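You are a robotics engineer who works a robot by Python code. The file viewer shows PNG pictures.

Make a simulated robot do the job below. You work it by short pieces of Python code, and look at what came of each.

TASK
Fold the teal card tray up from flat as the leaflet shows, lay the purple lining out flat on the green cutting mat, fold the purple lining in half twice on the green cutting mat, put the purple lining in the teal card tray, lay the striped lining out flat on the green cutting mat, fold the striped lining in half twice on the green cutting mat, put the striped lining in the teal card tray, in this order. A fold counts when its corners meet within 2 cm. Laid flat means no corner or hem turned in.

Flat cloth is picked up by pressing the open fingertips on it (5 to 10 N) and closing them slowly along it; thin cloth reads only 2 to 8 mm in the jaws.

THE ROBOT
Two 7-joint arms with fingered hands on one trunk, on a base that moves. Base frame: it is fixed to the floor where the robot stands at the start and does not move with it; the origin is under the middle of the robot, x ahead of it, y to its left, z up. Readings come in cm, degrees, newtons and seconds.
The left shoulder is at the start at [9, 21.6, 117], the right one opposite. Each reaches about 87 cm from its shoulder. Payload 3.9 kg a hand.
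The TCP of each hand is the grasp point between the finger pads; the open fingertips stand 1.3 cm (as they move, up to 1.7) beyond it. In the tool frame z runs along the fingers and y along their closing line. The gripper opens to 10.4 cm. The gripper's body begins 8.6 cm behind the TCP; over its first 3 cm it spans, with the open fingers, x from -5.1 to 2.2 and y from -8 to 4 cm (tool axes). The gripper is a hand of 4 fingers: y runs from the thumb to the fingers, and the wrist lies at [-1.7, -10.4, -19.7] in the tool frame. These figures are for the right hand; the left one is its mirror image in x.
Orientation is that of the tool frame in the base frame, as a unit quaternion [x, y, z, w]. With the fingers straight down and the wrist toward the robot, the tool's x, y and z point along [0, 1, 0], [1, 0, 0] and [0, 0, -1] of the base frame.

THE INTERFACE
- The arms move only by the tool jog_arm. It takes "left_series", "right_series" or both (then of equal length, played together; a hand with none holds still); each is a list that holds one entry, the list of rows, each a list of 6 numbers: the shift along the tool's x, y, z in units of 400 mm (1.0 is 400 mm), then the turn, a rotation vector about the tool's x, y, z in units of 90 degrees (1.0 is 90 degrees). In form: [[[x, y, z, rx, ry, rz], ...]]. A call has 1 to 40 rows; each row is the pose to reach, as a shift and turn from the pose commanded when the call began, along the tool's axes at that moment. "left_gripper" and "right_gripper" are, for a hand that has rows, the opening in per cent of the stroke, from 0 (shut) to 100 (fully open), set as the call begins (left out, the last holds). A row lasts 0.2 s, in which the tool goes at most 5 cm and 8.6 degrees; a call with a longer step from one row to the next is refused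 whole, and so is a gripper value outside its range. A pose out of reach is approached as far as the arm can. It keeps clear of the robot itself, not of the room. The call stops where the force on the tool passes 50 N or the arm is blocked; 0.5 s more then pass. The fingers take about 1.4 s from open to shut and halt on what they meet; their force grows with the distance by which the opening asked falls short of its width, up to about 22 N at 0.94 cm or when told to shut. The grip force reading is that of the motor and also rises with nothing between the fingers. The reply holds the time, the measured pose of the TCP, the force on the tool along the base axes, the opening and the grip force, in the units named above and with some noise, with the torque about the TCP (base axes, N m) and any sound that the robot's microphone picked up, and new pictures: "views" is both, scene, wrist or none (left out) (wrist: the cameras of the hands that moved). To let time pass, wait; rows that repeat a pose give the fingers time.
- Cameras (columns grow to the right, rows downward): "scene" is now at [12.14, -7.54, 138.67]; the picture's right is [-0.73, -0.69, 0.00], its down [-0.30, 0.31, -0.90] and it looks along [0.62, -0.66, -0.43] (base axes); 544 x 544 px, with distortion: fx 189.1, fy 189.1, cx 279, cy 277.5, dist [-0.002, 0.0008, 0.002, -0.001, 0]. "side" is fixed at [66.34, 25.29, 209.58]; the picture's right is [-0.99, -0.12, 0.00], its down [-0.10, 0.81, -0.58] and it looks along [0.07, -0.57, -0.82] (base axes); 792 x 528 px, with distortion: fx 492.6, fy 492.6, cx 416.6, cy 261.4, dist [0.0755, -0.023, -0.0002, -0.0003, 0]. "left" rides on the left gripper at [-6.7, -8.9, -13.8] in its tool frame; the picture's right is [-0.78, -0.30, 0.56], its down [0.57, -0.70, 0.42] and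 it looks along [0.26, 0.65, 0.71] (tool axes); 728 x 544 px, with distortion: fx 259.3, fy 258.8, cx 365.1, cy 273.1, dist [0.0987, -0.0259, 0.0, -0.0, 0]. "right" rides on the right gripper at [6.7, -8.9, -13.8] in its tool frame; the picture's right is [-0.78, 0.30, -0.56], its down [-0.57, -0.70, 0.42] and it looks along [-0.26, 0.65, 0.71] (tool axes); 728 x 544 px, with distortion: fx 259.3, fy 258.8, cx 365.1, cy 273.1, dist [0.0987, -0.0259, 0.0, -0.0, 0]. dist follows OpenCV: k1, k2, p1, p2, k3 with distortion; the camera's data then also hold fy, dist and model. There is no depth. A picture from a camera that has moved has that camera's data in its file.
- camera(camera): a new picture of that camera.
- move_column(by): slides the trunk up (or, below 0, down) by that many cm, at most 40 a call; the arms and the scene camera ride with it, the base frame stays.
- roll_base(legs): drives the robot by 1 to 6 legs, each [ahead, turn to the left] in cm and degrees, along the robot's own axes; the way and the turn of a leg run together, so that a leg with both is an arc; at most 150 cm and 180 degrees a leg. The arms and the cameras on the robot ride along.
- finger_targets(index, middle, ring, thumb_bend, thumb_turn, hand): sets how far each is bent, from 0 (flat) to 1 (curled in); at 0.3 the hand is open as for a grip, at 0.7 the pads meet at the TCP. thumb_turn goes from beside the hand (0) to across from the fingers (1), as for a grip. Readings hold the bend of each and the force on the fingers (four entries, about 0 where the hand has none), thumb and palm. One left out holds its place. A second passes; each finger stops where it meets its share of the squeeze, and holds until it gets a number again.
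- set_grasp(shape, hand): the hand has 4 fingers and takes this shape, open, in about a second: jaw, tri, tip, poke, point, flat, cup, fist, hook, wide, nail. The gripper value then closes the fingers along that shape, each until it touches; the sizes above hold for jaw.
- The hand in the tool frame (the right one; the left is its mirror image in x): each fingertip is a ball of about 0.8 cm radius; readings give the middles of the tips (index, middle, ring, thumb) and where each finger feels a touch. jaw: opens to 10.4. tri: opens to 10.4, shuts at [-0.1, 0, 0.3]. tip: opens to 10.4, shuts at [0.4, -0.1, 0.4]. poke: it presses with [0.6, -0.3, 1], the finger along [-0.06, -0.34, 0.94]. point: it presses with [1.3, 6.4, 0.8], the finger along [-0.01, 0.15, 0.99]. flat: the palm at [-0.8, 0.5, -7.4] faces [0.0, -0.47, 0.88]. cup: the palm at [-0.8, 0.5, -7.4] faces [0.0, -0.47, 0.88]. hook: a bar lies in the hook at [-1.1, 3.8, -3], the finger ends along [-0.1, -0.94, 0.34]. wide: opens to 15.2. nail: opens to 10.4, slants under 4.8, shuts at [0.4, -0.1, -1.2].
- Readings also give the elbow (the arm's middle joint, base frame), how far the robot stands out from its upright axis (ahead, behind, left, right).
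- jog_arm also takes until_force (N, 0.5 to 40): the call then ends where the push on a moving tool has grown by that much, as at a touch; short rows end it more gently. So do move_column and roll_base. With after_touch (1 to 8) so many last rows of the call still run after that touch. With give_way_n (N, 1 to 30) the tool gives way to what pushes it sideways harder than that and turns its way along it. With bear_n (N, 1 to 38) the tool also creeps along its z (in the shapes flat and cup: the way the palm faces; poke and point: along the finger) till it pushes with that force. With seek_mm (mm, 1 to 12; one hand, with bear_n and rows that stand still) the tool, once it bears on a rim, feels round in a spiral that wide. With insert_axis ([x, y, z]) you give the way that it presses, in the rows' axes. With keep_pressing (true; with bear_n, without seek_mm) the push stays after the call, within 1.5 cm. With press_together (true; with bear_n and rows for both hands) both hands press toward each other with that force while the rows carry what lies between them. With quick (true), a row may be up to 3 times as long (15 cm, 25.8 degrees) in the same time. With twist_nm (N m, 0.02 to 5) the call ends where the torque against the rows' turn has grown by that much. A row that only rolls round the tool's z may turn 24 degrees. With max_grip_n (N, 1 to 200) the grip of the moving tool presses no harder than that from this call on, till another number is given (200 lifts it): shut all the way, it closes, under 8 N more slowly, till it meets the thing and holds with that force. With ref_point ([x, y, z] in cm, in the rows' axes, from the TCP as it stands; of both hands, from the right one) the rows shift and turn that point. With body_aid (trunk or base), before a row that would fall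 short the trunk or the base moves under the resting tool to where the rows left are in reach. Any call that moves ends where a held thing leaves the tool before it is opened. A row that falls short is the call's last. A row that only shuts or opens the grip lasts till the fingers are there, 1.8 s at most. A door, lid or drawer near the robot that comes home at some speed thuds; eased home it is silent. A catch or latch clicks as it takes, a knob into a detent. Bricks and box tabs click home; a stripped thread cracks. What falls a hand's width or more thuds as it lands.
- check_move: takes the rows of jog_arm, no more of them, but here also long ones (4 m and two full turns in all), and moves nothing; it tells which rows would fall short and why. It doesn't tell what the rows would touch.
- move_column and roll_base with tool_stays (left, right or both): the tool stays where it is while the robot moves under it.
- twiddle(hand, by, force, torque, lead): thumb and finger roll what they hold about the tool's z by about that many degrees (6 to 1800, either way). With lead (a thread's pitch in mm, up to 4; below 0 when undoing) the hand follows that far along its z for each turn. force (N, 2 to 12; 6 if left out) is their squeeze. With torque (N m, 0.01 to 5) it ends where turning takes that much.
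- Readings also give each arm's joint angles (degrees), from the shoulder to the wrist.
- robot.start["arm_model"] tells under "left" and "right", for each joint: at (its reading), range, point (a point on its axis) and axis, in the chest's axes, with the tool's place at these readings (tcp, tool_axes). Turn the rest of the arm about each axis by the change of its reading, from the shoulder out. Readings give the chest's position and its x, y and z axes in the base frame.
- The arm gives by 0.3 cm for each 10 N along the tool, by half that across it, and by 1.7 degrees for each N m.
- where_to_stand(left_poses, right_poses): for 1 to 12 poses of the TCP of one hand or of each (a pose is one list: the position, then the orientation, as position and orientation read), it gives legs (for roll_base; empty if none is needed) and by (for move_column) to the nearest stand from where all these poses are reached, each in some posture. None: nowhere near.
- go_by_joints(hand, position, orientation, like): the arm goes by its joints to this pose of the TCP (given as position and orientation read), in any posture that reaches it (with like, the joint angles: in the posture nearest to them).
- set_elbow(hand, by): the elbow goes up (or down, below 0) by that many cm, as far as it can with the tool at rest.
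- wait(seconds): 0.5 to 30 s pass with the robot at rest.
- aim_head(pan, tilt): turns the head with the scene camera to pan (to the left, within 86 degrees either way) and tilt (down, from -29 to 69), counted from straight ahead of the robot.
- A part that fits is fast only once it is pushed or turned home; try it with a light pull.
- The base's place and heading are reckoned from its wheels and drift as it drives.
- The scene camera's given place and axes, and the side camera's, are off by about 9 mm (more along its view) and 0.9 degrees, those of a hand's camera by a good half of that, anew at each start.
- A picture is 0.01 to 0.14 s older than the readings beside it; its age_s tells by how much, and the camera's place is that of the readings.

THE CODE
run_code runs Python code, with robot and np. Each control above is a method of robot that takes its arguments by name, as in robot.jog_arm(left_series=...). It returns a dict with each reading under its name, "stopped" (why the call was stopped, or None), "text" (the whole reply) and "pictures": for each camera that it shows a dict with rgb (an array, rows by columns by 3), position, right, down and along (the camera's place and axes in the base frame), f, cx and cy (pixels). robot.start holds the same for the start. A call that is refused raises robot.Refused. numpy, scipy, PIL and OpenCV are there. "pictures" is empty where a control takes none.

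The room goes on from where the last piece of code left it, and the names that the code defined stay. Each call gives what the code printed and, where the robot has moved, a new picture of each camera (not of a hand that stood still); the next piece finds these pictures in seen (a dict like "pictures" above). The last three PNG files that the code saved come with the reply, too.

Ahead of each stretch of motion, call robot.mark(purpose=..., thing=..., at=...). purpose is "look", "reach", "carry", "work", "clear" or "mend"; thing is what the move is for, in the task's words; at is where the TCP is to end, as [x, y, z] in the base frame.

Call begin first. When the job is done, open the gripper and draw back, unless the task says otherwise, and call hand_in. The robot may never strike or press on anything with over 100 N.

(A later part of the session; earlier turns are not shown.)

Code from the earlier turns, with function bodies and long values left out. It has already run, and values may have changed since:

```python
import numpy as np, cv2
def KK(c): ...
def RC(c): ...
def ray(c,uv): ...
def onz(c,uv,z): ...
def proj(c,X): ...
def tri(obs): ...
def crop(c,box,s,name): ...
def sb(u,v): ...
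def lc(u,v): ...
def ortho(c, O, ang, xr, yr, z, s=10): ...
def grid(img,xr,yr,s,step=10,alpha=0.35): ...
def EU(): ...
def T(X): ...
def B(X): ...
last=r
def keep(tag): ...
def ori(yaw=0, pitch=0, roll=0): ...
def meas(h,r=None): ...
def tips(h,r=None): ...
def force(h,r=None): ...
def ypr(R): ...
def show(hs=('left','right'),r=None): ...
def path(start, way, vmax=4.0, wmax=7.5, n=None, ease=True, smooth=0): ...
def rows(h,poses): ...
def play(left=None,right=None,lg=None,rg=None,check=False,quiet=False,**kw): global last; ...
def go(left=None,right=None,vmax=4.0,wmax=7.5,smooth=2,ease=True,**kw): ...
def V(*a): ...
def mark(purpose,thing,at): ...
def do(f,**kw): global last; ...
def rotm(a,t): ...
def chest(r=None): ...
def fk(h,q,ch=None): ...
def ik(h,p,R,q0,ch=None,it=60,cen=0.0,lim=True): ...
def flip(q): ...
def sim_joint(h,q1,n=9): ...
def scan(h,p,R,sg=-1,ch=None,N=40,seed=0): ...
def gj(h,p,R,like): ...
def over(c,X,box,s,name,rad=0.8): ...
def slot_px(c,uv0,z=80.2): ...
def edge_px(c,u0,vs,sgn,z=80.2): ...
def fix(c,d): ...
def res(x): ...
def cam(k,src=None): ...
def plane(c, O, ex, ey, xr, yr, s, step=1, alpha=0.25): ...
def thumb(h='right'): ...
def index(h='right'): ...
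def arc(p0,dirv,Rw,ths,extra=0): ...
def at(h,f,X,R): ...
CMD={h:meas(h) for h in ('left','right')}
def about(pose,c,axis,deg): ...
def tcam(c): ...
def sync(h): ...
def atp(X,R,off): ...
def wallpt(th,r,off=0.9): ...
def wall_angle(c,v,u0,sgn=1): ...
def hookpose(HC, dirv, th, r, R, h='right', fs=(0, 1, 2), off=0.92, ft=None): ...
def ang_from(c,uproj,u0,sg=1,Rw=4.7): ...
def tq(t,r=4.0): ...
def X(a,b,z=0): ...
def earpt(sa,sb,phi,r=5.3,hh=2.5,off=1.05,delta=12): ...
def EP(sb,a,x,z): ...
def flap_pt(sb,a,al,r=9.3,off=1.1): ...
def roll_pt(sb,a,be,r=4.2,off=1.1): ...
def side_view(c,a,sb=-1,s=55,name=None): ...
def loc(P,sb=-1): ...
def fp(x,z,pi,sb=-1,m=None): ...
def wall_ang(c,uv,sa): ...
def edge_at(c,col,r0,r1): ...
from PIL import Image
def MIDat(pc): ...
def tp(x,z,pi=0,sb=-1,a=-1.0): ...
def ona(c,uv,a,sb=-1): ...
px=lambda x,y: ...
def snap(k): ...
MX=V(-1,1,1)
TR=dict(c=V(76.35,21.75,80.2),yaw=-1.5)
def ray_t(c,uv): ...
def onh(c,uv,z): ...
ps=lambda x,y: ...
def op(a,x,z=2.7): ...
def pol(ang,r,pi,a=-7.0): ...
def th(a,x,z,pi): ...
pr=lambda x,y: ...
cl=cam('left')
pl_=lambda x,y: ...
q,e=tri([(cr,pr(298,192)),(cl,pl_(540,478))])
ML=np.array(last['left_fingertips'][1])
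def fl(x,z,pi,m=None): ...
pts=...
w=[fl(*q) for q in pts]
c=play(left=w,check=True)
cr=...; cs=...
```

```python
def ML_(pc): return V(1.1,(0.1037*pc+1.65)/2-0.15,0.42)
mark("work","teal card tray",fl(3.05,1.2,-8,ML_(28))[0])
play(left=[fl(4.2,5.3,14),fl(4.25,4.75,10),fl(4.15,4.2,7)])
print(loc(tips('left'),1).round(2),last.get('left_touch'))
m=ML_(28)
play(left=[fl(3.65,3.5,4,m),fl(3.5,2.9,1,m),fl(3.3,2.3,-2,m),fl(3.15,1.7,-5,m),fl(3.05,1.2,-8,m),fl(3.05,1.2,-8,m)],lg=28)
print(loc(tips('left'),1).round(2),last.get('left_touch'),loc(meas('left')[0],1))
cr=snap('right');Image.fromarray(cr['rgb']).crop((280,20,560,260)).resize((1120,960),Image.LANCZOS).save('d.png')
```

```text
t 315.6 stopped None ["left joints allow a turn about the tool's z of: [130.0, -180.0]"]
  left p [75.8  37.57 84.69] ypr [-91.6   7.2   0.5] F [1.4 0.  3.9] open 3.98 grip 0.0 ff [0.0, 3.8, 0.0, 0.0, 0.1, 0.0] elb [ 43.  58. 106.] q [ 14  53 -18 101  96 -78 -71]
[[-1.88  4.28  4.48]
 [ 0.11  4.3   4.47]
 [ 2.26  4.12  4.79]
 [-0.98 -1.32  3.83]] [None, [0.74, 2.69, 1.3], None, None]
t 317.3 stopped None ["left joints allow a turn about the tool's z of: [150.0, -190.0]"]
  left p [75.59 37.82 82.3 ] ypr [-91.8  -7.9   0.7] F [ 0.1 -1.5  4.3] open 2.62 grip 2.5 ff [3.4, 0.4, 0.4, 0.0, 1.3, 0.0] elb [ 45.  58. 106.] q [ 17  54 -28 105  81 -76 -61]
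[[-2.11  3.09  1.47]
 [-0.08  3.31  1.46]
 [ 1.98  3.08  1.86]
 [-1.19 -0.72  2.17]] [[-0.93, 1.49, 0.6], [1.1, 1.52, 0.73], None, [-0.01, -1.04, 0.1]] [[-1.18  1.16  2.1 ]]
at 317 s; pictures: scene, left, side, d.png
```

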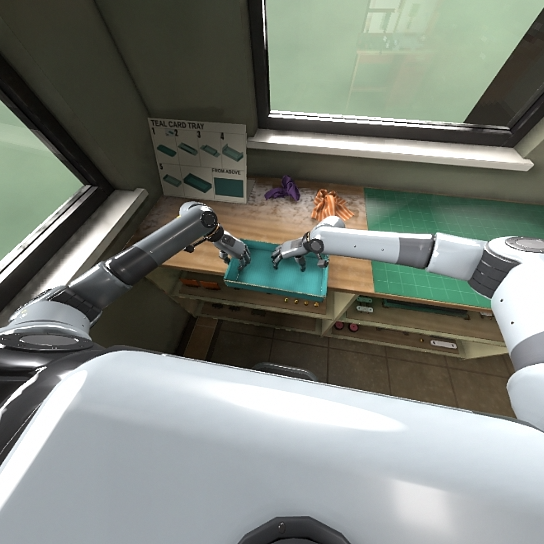

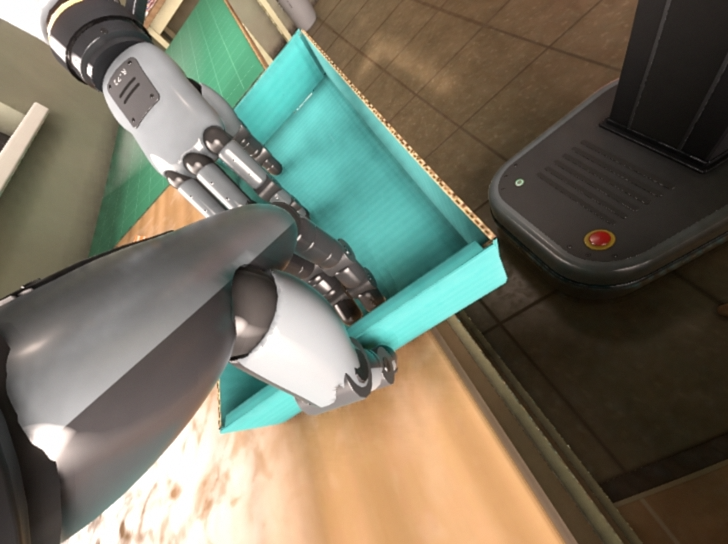

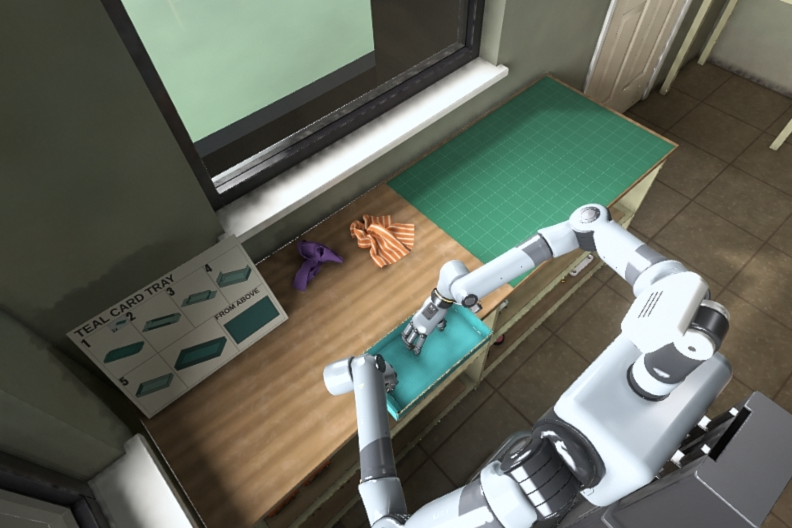

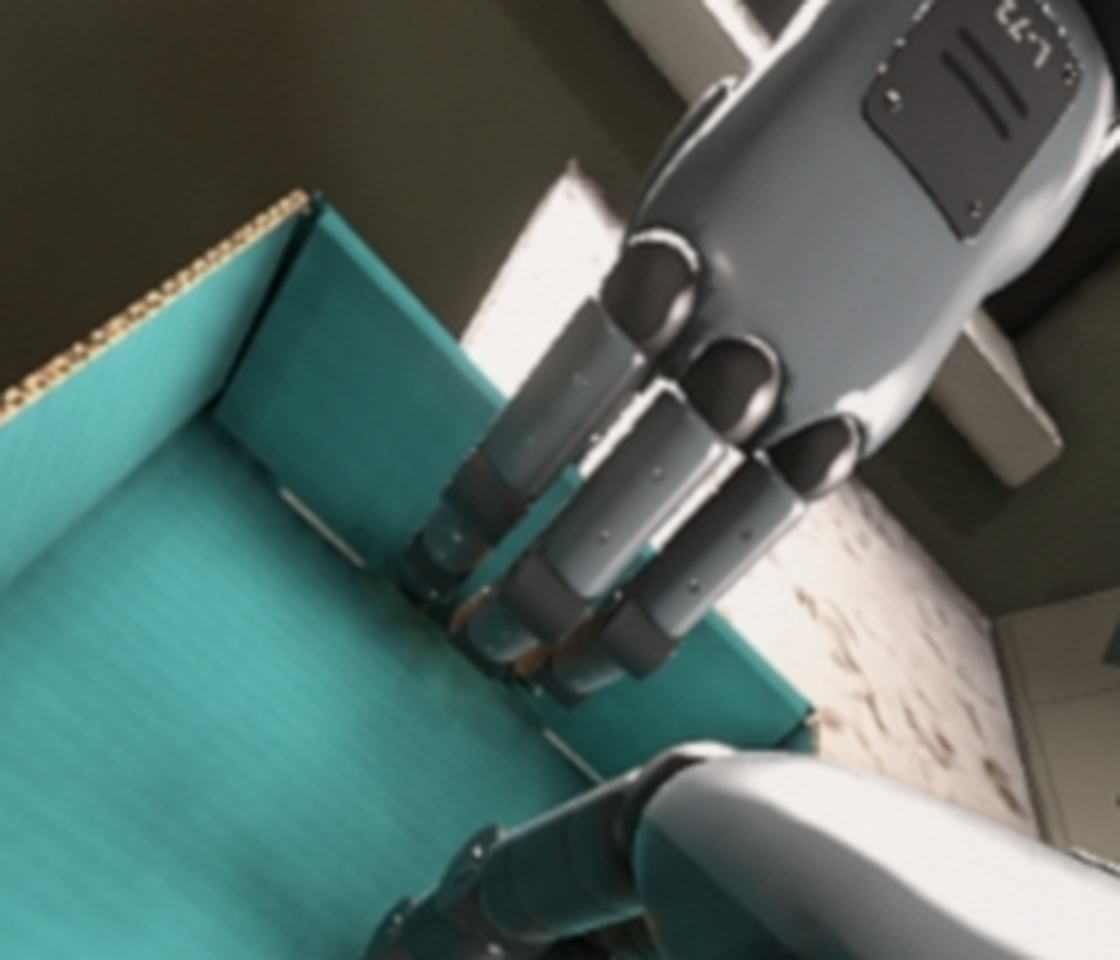

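```python
def tl(x,z,pi): return tp(x,z,pi,1,-1.15)
print(loc(CMD['left'][0],1))
W=[tl(x,z,-8) for x,z in [(1.0,1.6),(0.95,1.6),(0.85,1.7),(0.75,1.8),(0.62,1.85),(0.52,1.9),(0.42,1.9)]]
play(left=W+[W[-1]]*4,lg=0)
print(loc(tips('left'),1).round(2),last.get('left_touch'),loc(meas('left')[0],1))
cr=snap('right');Image.fromarray(cr['rgb']).crop((280,20,560,260)).resize((1120,960),Image.LANCZOS).save('d.png')
```

```text
[[-1.1   1.    1.91]]
t 319.6 stopped None ["left joints allow a turn about the tool's z of: [150.0, -190.0]"]
  left p [75.6  38.19 82.15] ypr [-91.7  -7.5   0.4] F [ 1.5 -6.3  2.4] open 2.32 grip 21.8 ff [11.4, 5.1, 3.4, 0.1, 14.1, 0.0] elb [ 44.  58. 106.] q [ 17  55 -28 105  82 -76 -62]
[[-2.02  2.65  1.42]
 [-0.05  2.71  1.26]
 [ 1.99  2.58  1.71]
 [-1.16 -0.75  1.99]] [[-0.73, 1.44, 0.57], [1.01, 1.62, 1.22], [3.03, 1.3, 0.41], [0.03, -0.92, 0.15]] [[-1.18  0.78  1.95]]
at 320 s; pictures: scene, left, side, d.png
```

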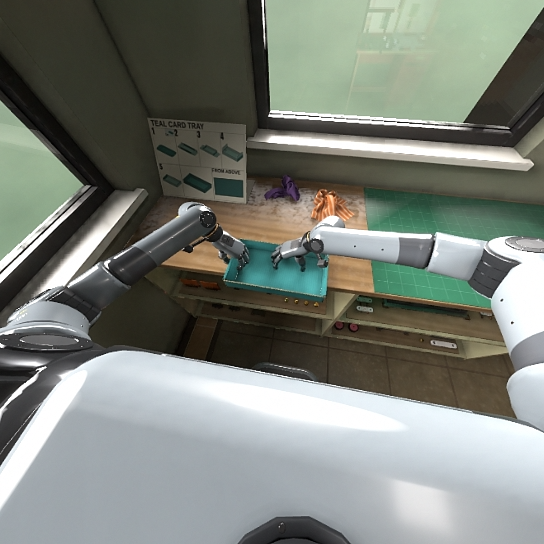

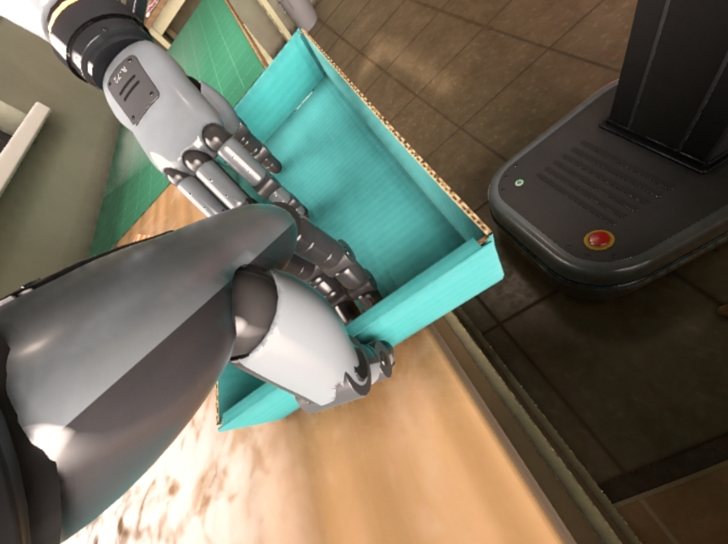

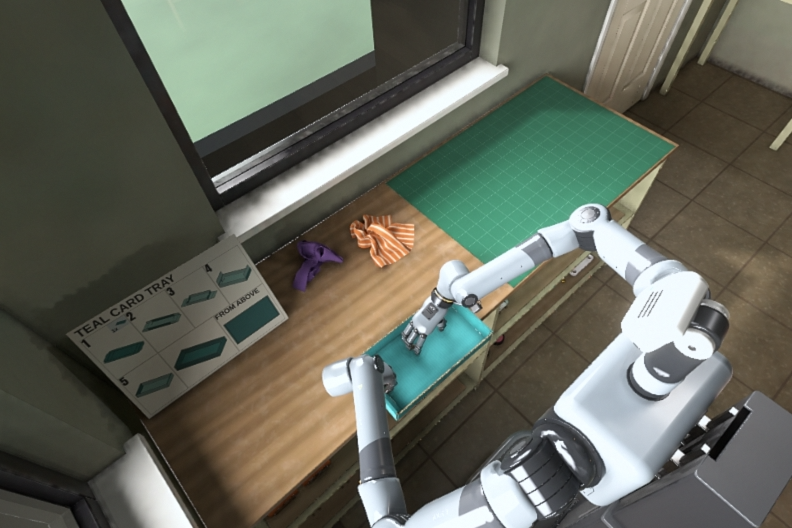

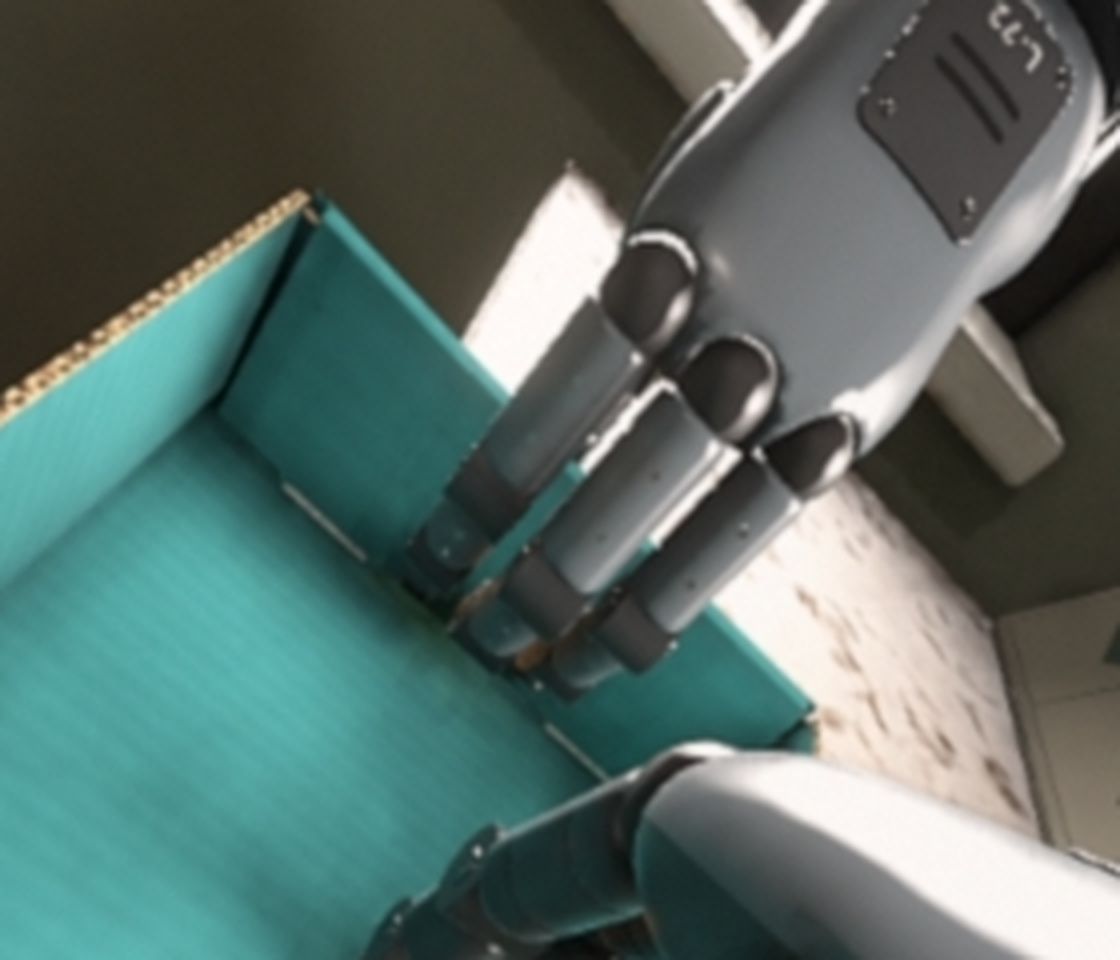

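```python
W=[tl(x,z,pi) for x,z,pi in [(0.45,2.05,-8),(0.45,2.2,-7),(0.45,2.35,-6),(0.42,2.5,-5),(0.4,2.6,-4)]]
play(left=W+[W[-1]]*3,lg=0)
print(loc(tips('left'),1).round(2),last.get('left_touch'),loc(meas('left')[0],1));show(['right'])
cr=snap('right');Image.fromarray(cr['rgb']).crop((280,20,560,260)).resize((1120,960),Image.LANCZOS).save('d.png')
```

```text
t 321.8 stopped None ["left joints allow a turn about the tool's z of: [150.0, -190.0]"]
  left p [75.66 38.83 82.62] ypr [-91.6  -4.    0.3] F [ 0.7  2.6 -1.6] open 0.95 grip 21.7 ff [8.8, 4.3, 0.4, 0.0, 16.0, 0.0] elb [ 44.  58. 107.] q [ 16  55 -25 103  86 -76 -65]
[[-2.04  1.14  2.04]
 [-0.08  1.34  2.03]
 [ 1.96  1.44  2.5 ]
 [-1.23 -0.73  2.49]] [[-0.8, 0.62, 0.48], [1.12, 0.64, 0.29], [3.15, 0.6, 0.01], [-0.04, -0.33, 0.18]] [[-1.14  0.15  2.42]]
t 321.8 stopped None ["left joints allow a turn about the tool's z of: [150.0, -190.0]"]
  right p [78.49 17.93 81.59] ypr [87.9  1.  -0.2] F [-1.6 -1.4 14.3] open 8.16 grip 0.9 ff [0.4, 9.9, 0.0, 0.0, 3.8, 0.1] elb [ 61. -20. 115.] q [ 66  39 -87  94  91 -34 -28]
at 322 s; pictures: scene, left, side, d.png
```

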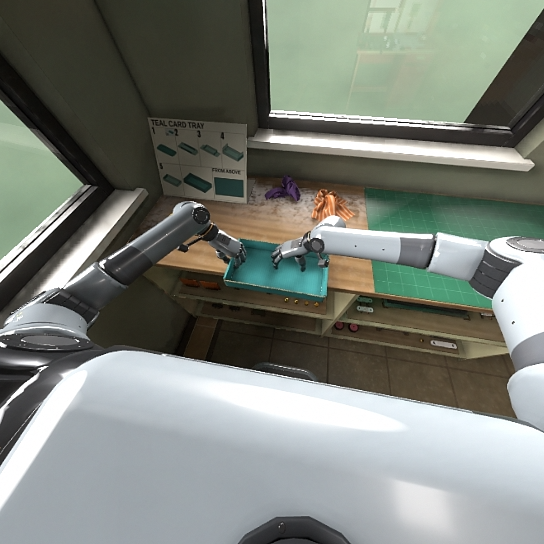

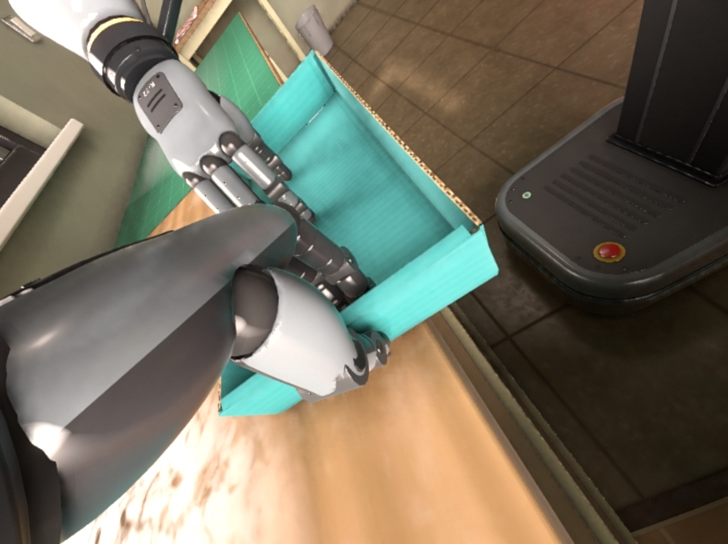

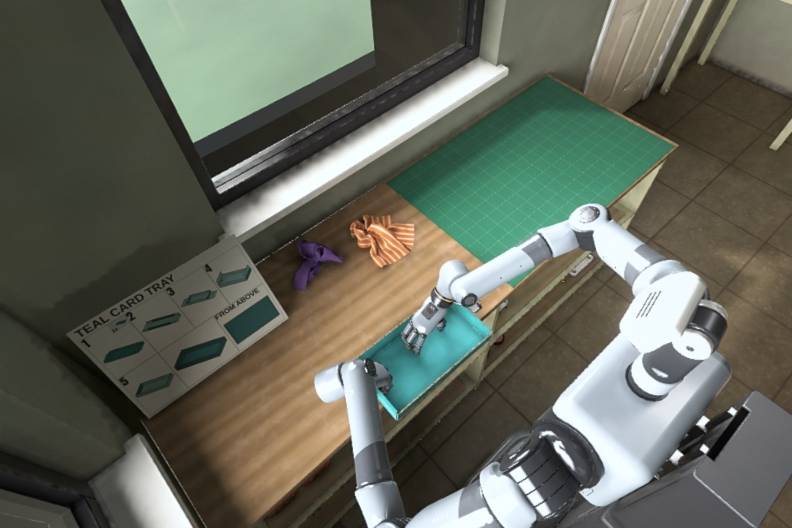

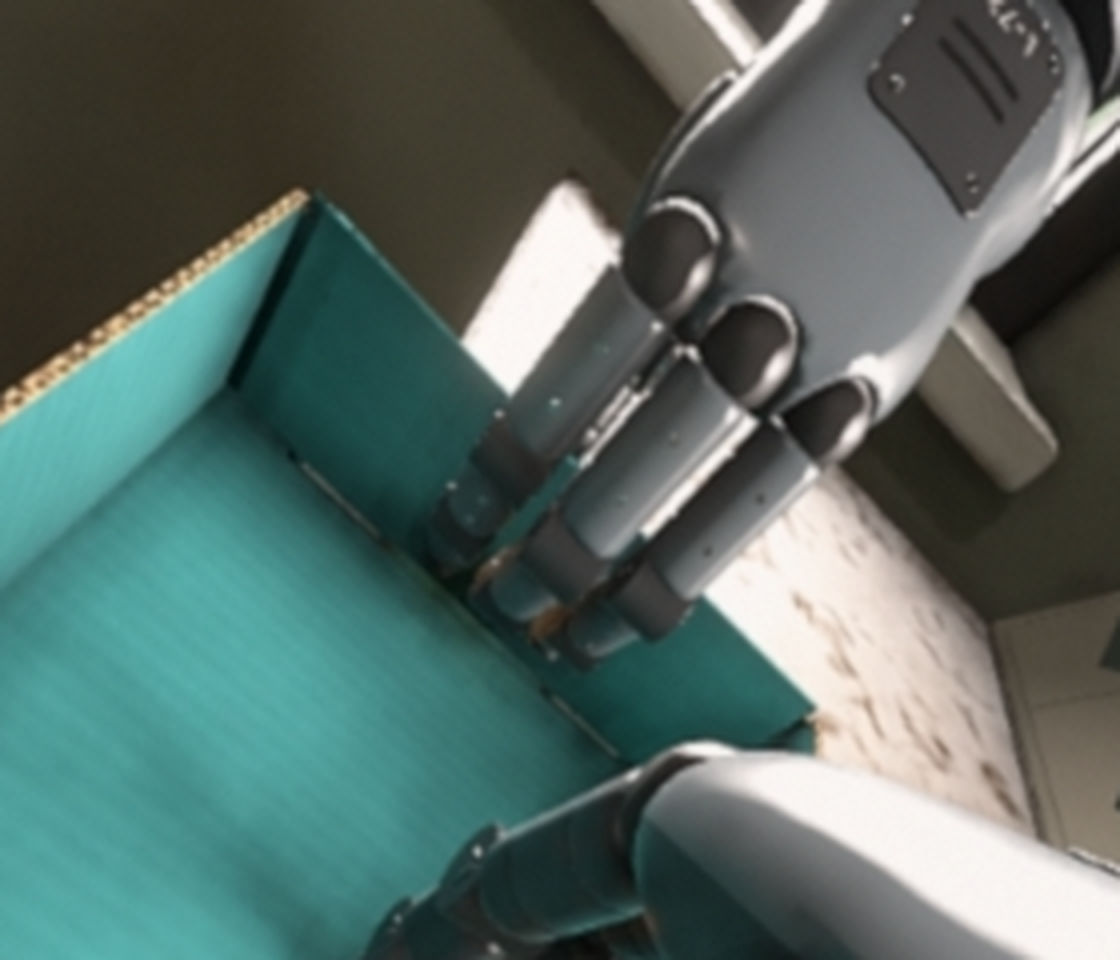

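```python
W=[tl(x,z,pi) for x,z,pi in [(0.25,2.4,-7),(0.15,2.15,-10),(0.05,1.95,-13),(0.0,1.8,-15),(0.0,1.8,-15)]]
play(left=W)
print(loc(tips('left'),1).round(2),last.get('left_touch'),loc(meas('left')[0],1))
W=[tl(x,z,pi) for x,z,pi in [(0.05,1.85,-15),(0.1,1.95,-14),(0.2,2.15,-13),(0.3,2.4,-11),(0.3,2.4,-11)]]
play(left=W,lg=24)
print(loc(tips('left'),1).round(2),last.get('left_touch'),loc(meas('left')[0],1))
cr=snap('right');Image.fromarray(cr['rgb']).crop((280,20,560,260)).resize((1120,960),Image.LANCZOS).save('d.png')
```

```text
t 323.1 stopped None ["left joints allow a turn about the tool's z of: [160.0, -190.0]"]
  left p [75.71 38.94 82.25] ypr [-91.5 -14.7   0.5] F [ 0.5 -3.7  4.4] open 0.87 grip 22.0 ff [13.9, 7.3, 0.7, 0.0, 17.6, 0.0] elb [ 45.  58. 107.] q [ 19  55 -32 107  75 -78 -56]
[[-1.88  1.04  1.47]
 [-0.03  1.14  1.45]
 [ 2.04  1.23  1.84]
 [-0.98 -1.01  2.15]] [[-0.8, 0.73, 0.5], [1.1, 0.64, 0.38], [3.14, 0.56, 0.11], [0.04, -0.39, 0.01]] [[-1.09  0.03  2.05]]
t 325.9 stopped None ["left joints allow a turn about the tool's z of: [150.0, -190.0]", 'heard: click, click']
  left p [75.65 38.86 82.63] ypr [-91.3 -11.2   0.3] F [ 0.1  0.1 -0.4] open 2.45 grip 0.1 ff [0.0, 0.0, 0.0, 0.1, 0.0, 0.0] elb [ 45.  58. 107.] q [ 18  56 -29 106  79 -77 -59]
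[[-2.12  2.01  1.63]
 [ 0.01  2.11  1.64]
 [ 1.97  2.08  1.85]
 [-1.11 -1.97  2.59]] None [[-1.14  0.11  2.43]]
at 326 s; pictures: scene, left, side, d.png
```

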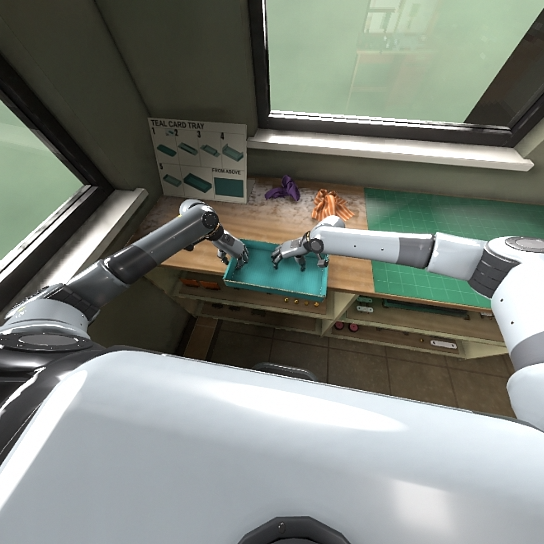

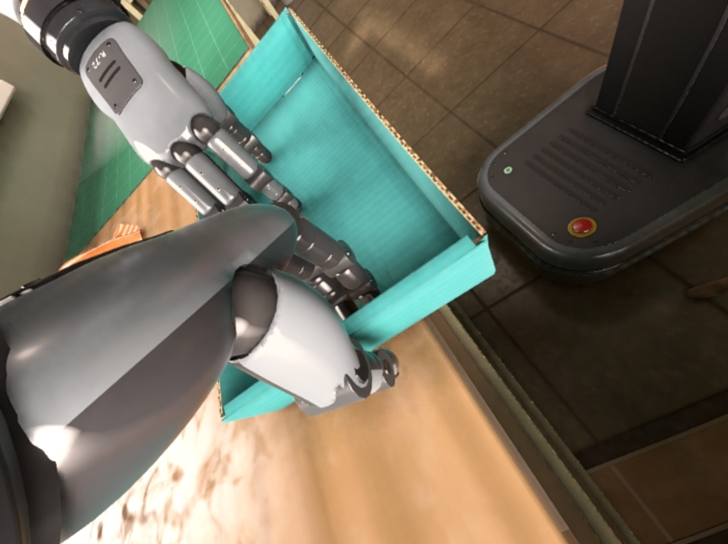

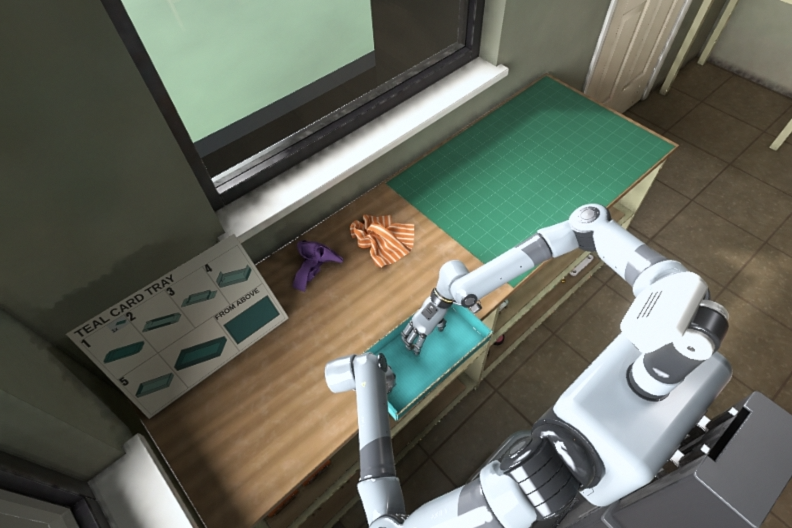

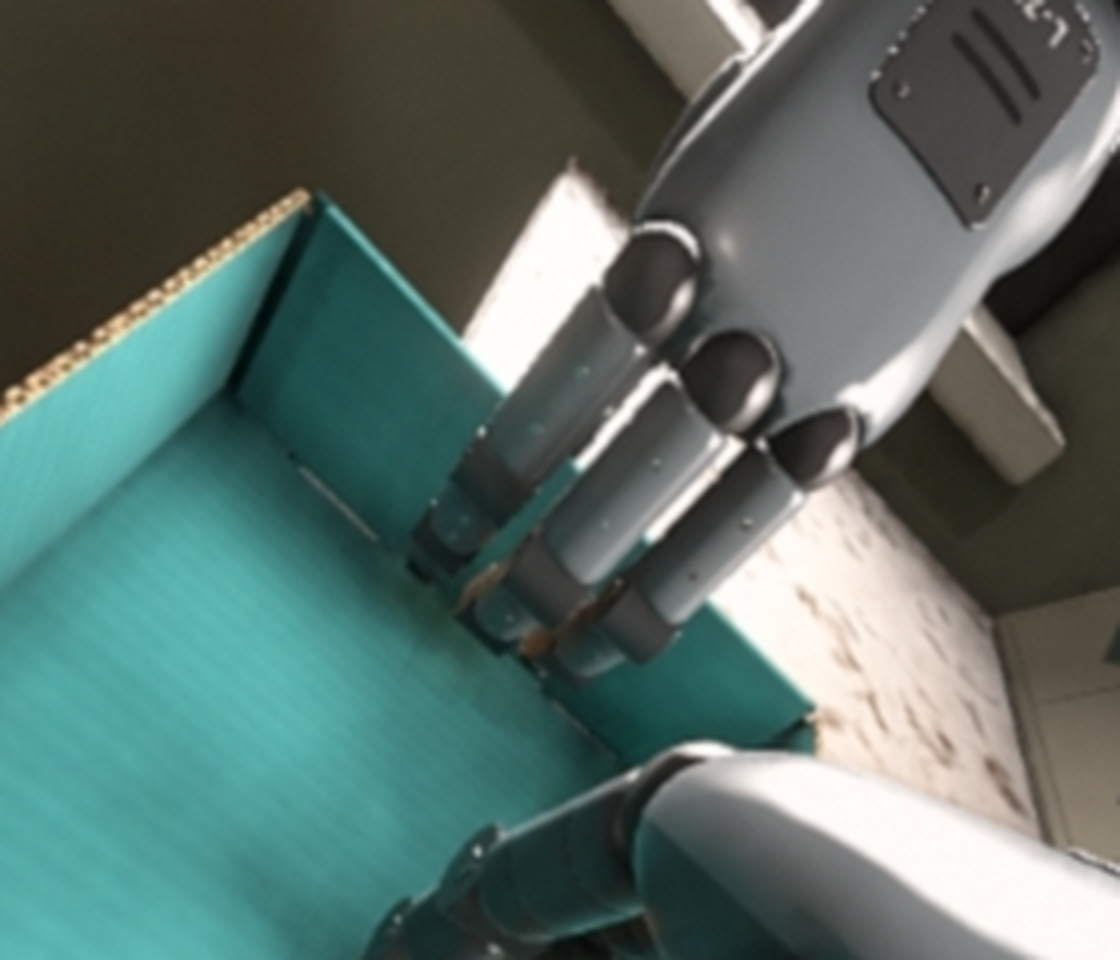

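```python
sync('right');sync('left')
MLc=np.array(last['left_fingertips'][1]);MRc=MLc*MX
def top(sb,a,x,z): return atp(EP(sb,a,x,z),ori(TR['yaw']-90*sb,3),MLc if sb>0 else MRc)
pl,Rl=CMD['left'];pr_,Rr=CMD['right']
el=top(1,3.0,0.5,6.8);er=top(-1,3.0,0.5,6.8)
wl=[(pl+V(0.3,0,3.5),ori(-91.5,-5)),(el[0]+V(-1.5,-1.2,0.6),ori(-91.5,1)),el]
wr=[(pr_+V(0,0,3.0),Rr),(pr_+V(0,-2.5,6.3),Rr),(er[0]+V(0,2,0.9),er[1]),er]
n=11
PL=path(CMD['left'],wl,n=n,smooth=1);PR=path(CMD['right'],wr,n=n,smooth=1)
for (p,R),(q,S) in zip(PL,PR): print(loc(p+R@MLc,1).round(1),loc(q).round(1))
sl=V(9,-12,0)
c=play(left=PL+[(el[0]+sl,el[1])],right=PR+[(er[0]+sl,er[1])],check=True)
mark("reach","teal card tray",er[0])
play(left=PL,right=PR,rg=24)
print(loc(tips('left'),1).round(2),loc(tips('right')).round(2))
cl=snap('left');cr=snap('right')
ims=[]
for c_,sb in ((cl,1),(cr,-1)):
    O=EP(sb,0,0,4.9);ims.append(plane(c_,O,EP(sb,0,1,0)-EP(sb,0,0,0),X(1,0)-X(0,0),(-4,5),(-11,11),42,step=1,alpha=0.2))
Image.fromarray(np.hstack(ims)).save('a.png')
```

```text
[[0.1 2.1 2.1]] [[ 2.3 13.3  1.4]]
[[0.1 2.1 2.8]] [[ 2.3 13.1  2.9]]
[[0.2 2.2 3.7]] [[ 2.3 12.3  4.7]]
[[0.3 2.2 4.7]] [[ 2.3 10.9  6.1]]
[[0.5 2.1 5.5]] [[2.3 9.1 6.9]]
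[[0.8 2.  6.2]] [[2.2 7.  7.2]]
[[1.2 1.9 6.7]] [[2.  4.8 7.5]]
[[1.6 1.6 7.1]] [[1.9 2.7 7.7]]
[[2.2 1.2 7.1]] [[1.8 0.7 7.8]]
[[2.7 0.8 6.9]] [[ 1.8 -0.7  7.5]]
[[3.  0.5 6.8]] [[ 1.8 -1.6  7.1]]
every row is in reach
left fingertips at the last pose, as now bent (base frame): [[83.3, -35.5, 87.0], [84.8, -36.9, 87.0], [86.3, -38.2, 87.3], [86.7, -33.0, 86.9]]
right fingertips at the last pose, as now bent (base frame): [[62.6, -58.5, 87.1], [64.4, -59.8, 87.2], [66.1, -61.4, 87.5], [56.9, -66.6, 86.7]]
t 327.0 stopped stopped in row 4 (right hand): the held thing left the tool; the commanded pose is now the measured one ["left joints allow a turn about the tool's z of: [150.0, -190.0]", "right joints allow a turn about the tool's z of: [150.0, -150.0]", 'stopped in row 4 (right hand): the held thing left the tool; the commanded pose is now the measured one']
  left p [75.86 38.95 83.44] ypr [-91.4  -9.6   0. ] F [0.1 0.3 0.2] open 2.45 grip 0.1 ff [0.0, 0.0, 0.0, 0.0, 0.0, 0.0] elb [ 45.  58. 107.] q [ 18  56 -28 106  81 -78 -59]
  right p [78.51 17.37 82.79] ypr [87.9 -0.1  0.2] F [-0.5  0.4 -0.1] open 2.56 grip 21.8 ff [0.1, 0.0, 0.1, 0.1, 0.0, 0.0] elb [ 61. -20. 116.] q [ 67  40 -86  96  90 -36 -27]
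[[-1.92  1.95  2.5 ]
 [ 0.21  2.05  2.5 ]
 [ 2.17  2.01  2.7 ]
 [-0.9  -2.06  3.34]] [[ 1.55 13.97  2.61]
 [ 3.38 14.68  2.36]
 [ 5.39 15.09  2.53]
 [ 2.03 12.73  3.01]]
at 327 s; pictures: scene, right, left, side, a.png
```

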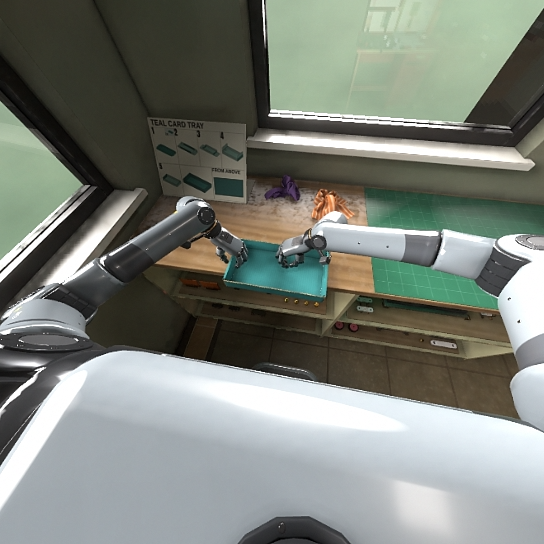

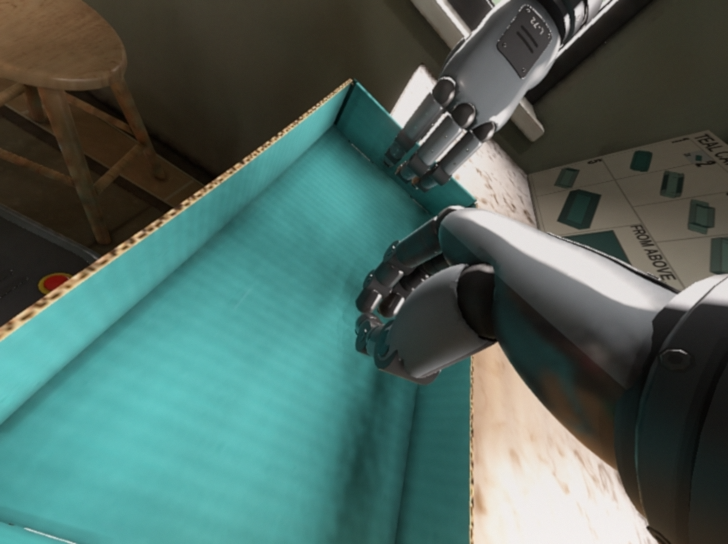

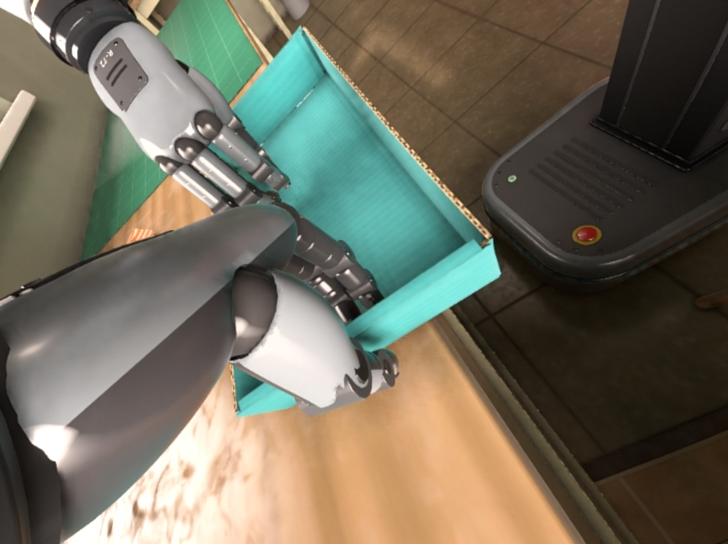

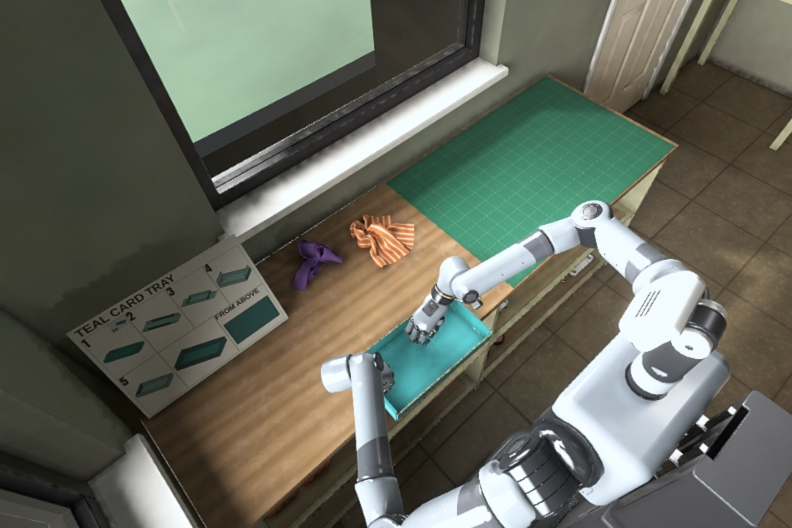

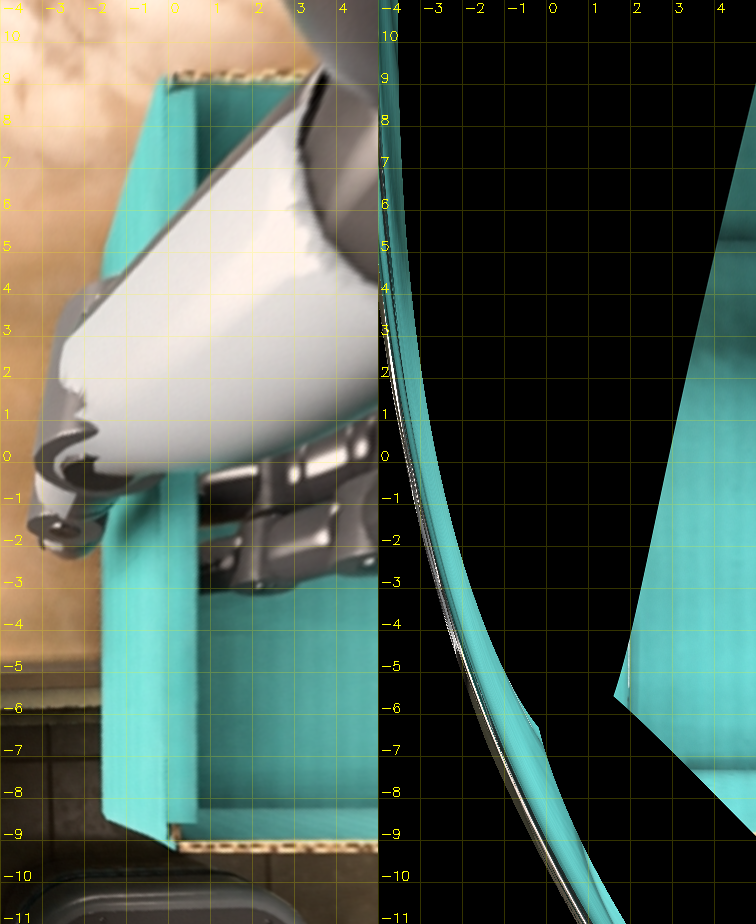

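```python
sync('right');sync('left')
MRc=V(-1.1,2.3,0.42)
pl,Rl=CMD['left'];pr_,Rr=CMD['right']
el=top(1,3.0,0.3,6.8);er=top(-1,3.0,0.4,6.8)
wl=[(pl+V(0.3,0,2.9),ori(-91.5,-5)),(el[0]+V(-1.5,-1.2,0.6),ori(-91.5,1)),el]
wr=[(pr_+V(0,-1,2.0),Rr),(pr_+V(0,-3.5,5.3),Rr),(er[0]+V(0,2,0.9),er[1]),er]
n=10
PL=path(CMD['left'],wl,n=n,smooth=1);PR=path(CMD['right'],wr,n=n,smooth=1)
play(left=PL,right=PR,rg=30)
print(loc(tips('left'),1).round(2),loc(tips('right')).round(2))
cl=snap('left');cr=snap('right')
ims=[]
for c_,sb in ((cl,1),(cr,-1)):
    O=EP(sb,0,0,4.9);ims.append(plane(c_,O,EP(sb,0,1,0)-EP(sb,0,0,0),X(1,0)-X(0,0),(-4,5),(-11,11),42,step=1,alpha=0.2))
Image.fromarray(np.hstack(ims)).save('a.png')
```

```text
t 330.1 stopped None ["left joints allow a turn about the tool's z of: [130.0, -190.0]", "right joints allow a turn about the tool's z of: [20.0, -160.0]"]
  left p [78.51 40.65 87.36] ypr [-91.5   2.6   0.3] F [ 0.1  0.6 -0.1] open 2.45 grip 0.0 ff [0.0, 0.1, 0.0, 0.1, 0.0, 0.0] elb [ 46.  58. 108.] q [ 20  55 -19  97  96 -82 -70]
  right p [77.64  2.58 87.09] ypr [88.2  3.4 -0.4] F [-0.1  0.   0.1] open 2.93 grip 0.0 ff [0.1, 0.0, 0.0, 0.1, 0.1, 0.1] elb [ 54. -30. 120.] q [ 59  66 -76 109 108 -41 -50]
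[[ 0.69  0.28  6.84]
 [ 2.82  0.38  6.87]
 [ 4.78  0.3   7.07]
 [ 1.71 -3.81  6.82]] [[ 0.85  0.42  6.58]
 [ 2.92  0.46  6.59]
 [ 5.    0.47  7.05]
 [ 1.79 -4.37  6.41]]
at 330 s; pictures: scene, right, left, side, a.png
```

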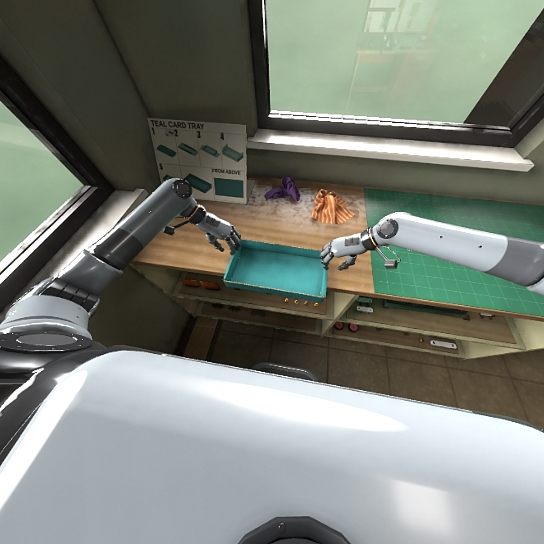

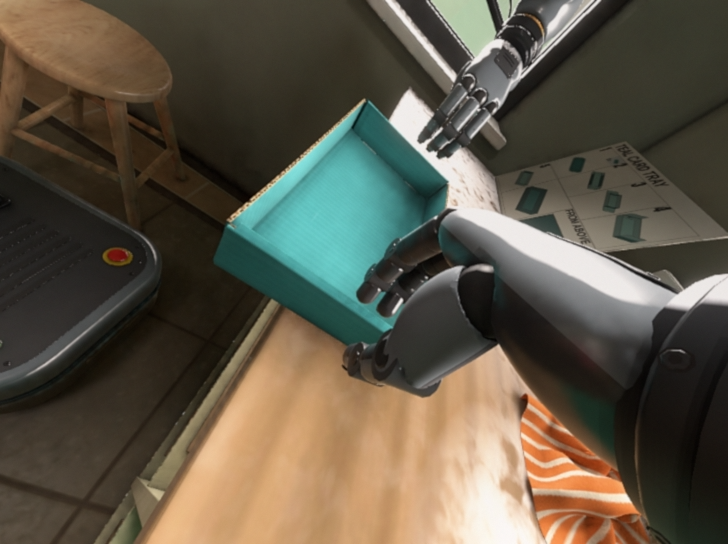

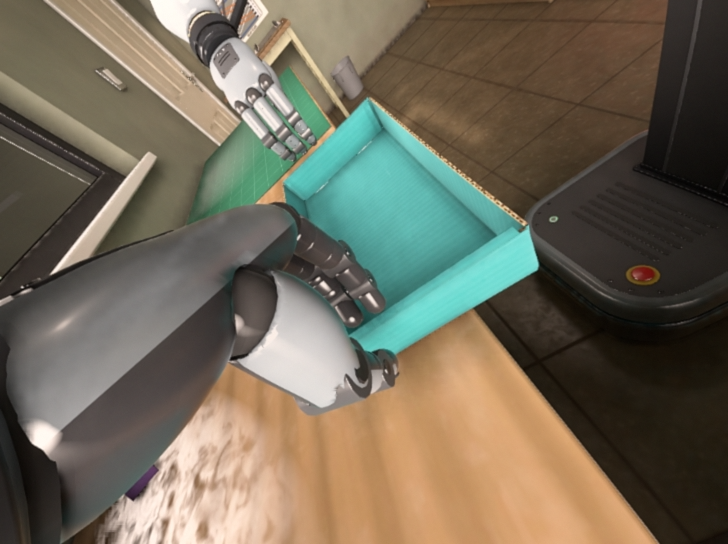

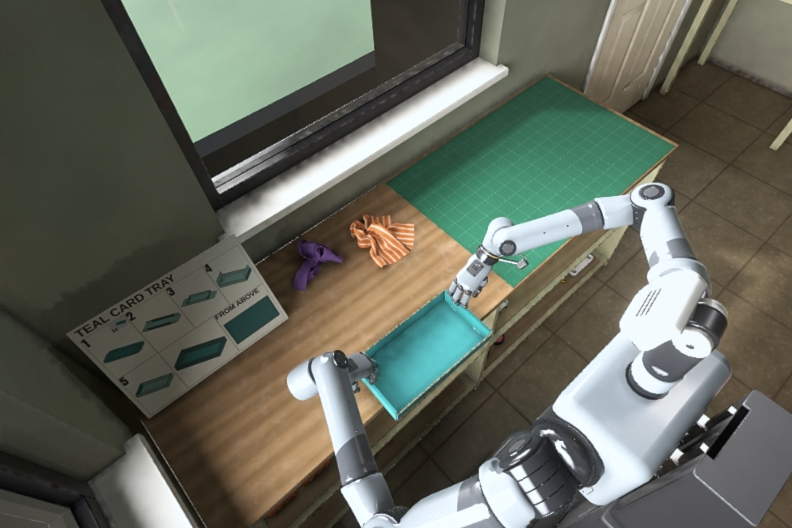

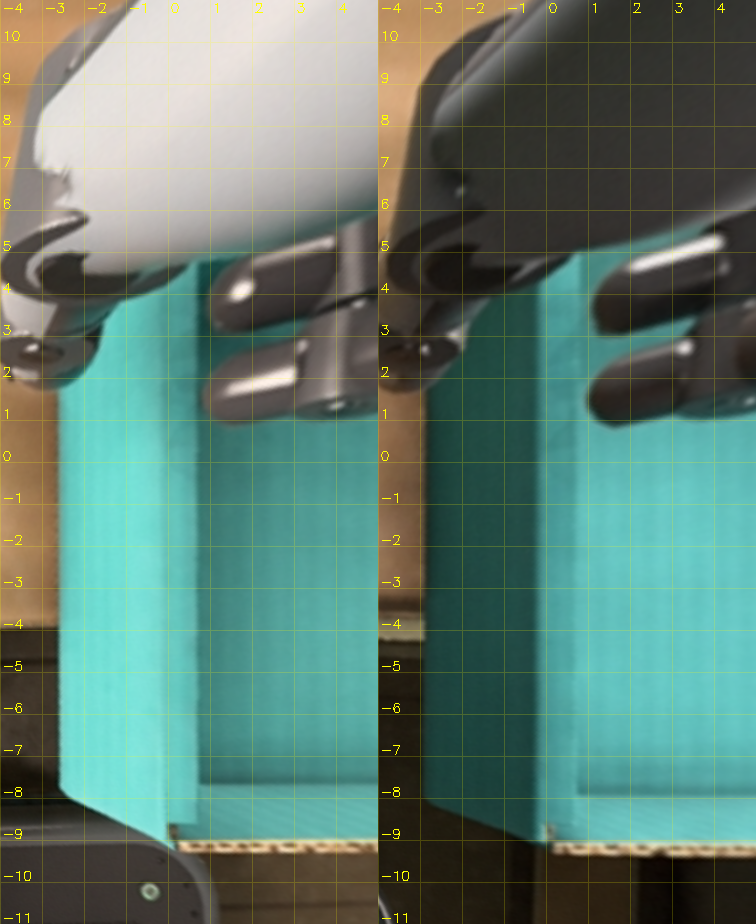

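```python
el=top(1,3.0,0.42,5.9);er=top(-1,3.0,0.45,6.05)
mark("work","teal card tray",er[0])
PL=path(CMD['left'],[el],n=2,ease=False)+[el]*4;PR=path(CMD['right'],[er],n=2,ease=False)+[er]*4
play(left=PL,right=PR,bear_n=14)
print(loc(tips('left'),1).round(2),loc(tips('right')).round(2),last.get('left_touch'),last.get('right_touch'))
cl=snap('left');cr=snap('right')
crop(cl,(270,80,400,220),7,'a.png');crop(cr,(330,80,470,220),7,'b.png')
```

```text
t 331.8 stopped None ["left joints allow a turn about the tool's z of: [130.0, -190.0]", "right joints allow a turn about the tool's z of: [20.0, -160.0]"]
  left p [78.5  40.24 86.25] ypr [-91.5   3.2   0.5] F [ 1.5 -0.3 13.6] open 2.46 grip 0.0 ff [7.4, 6.1, 0.1, 0.0, 0.0, 0.1] elb [ 46.  58. 107.] q [ 20  54 -20  95  95 -81 -71]
  right p [77.56  2.84 86.14] ypr [88.4  4.  -1.1] F [-0.9 -1.  16.3] open 3.22 grip 0.1 ff [0.0, 15.5, 0.1, 0.1, 0.0, 0.0] elb [ 55. -30. 119.] q [ 58  64 -76 107 108 -40 -52]
[[ 0.86  0.46  5.74]
 [ 2.82  0.8   5.79]
 [ 4.77  0.72  5.99]
 [ 1.71 -3.39  5.68]] [[ 0.86  0.71  5.83]
 [ 2.81  0.51  5.85]
 [ 4.91  0.73  6.16]
 [ 1.71 -4.11  5.43]] [[-1.4, 1.86, 1.18], [0.92, 1.78, 1.27], None, None] [None, [-0.72, 1.84, 1.2], None, None]
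at 332 s; pictures: scene, right, left, side, a.png, b.png
```

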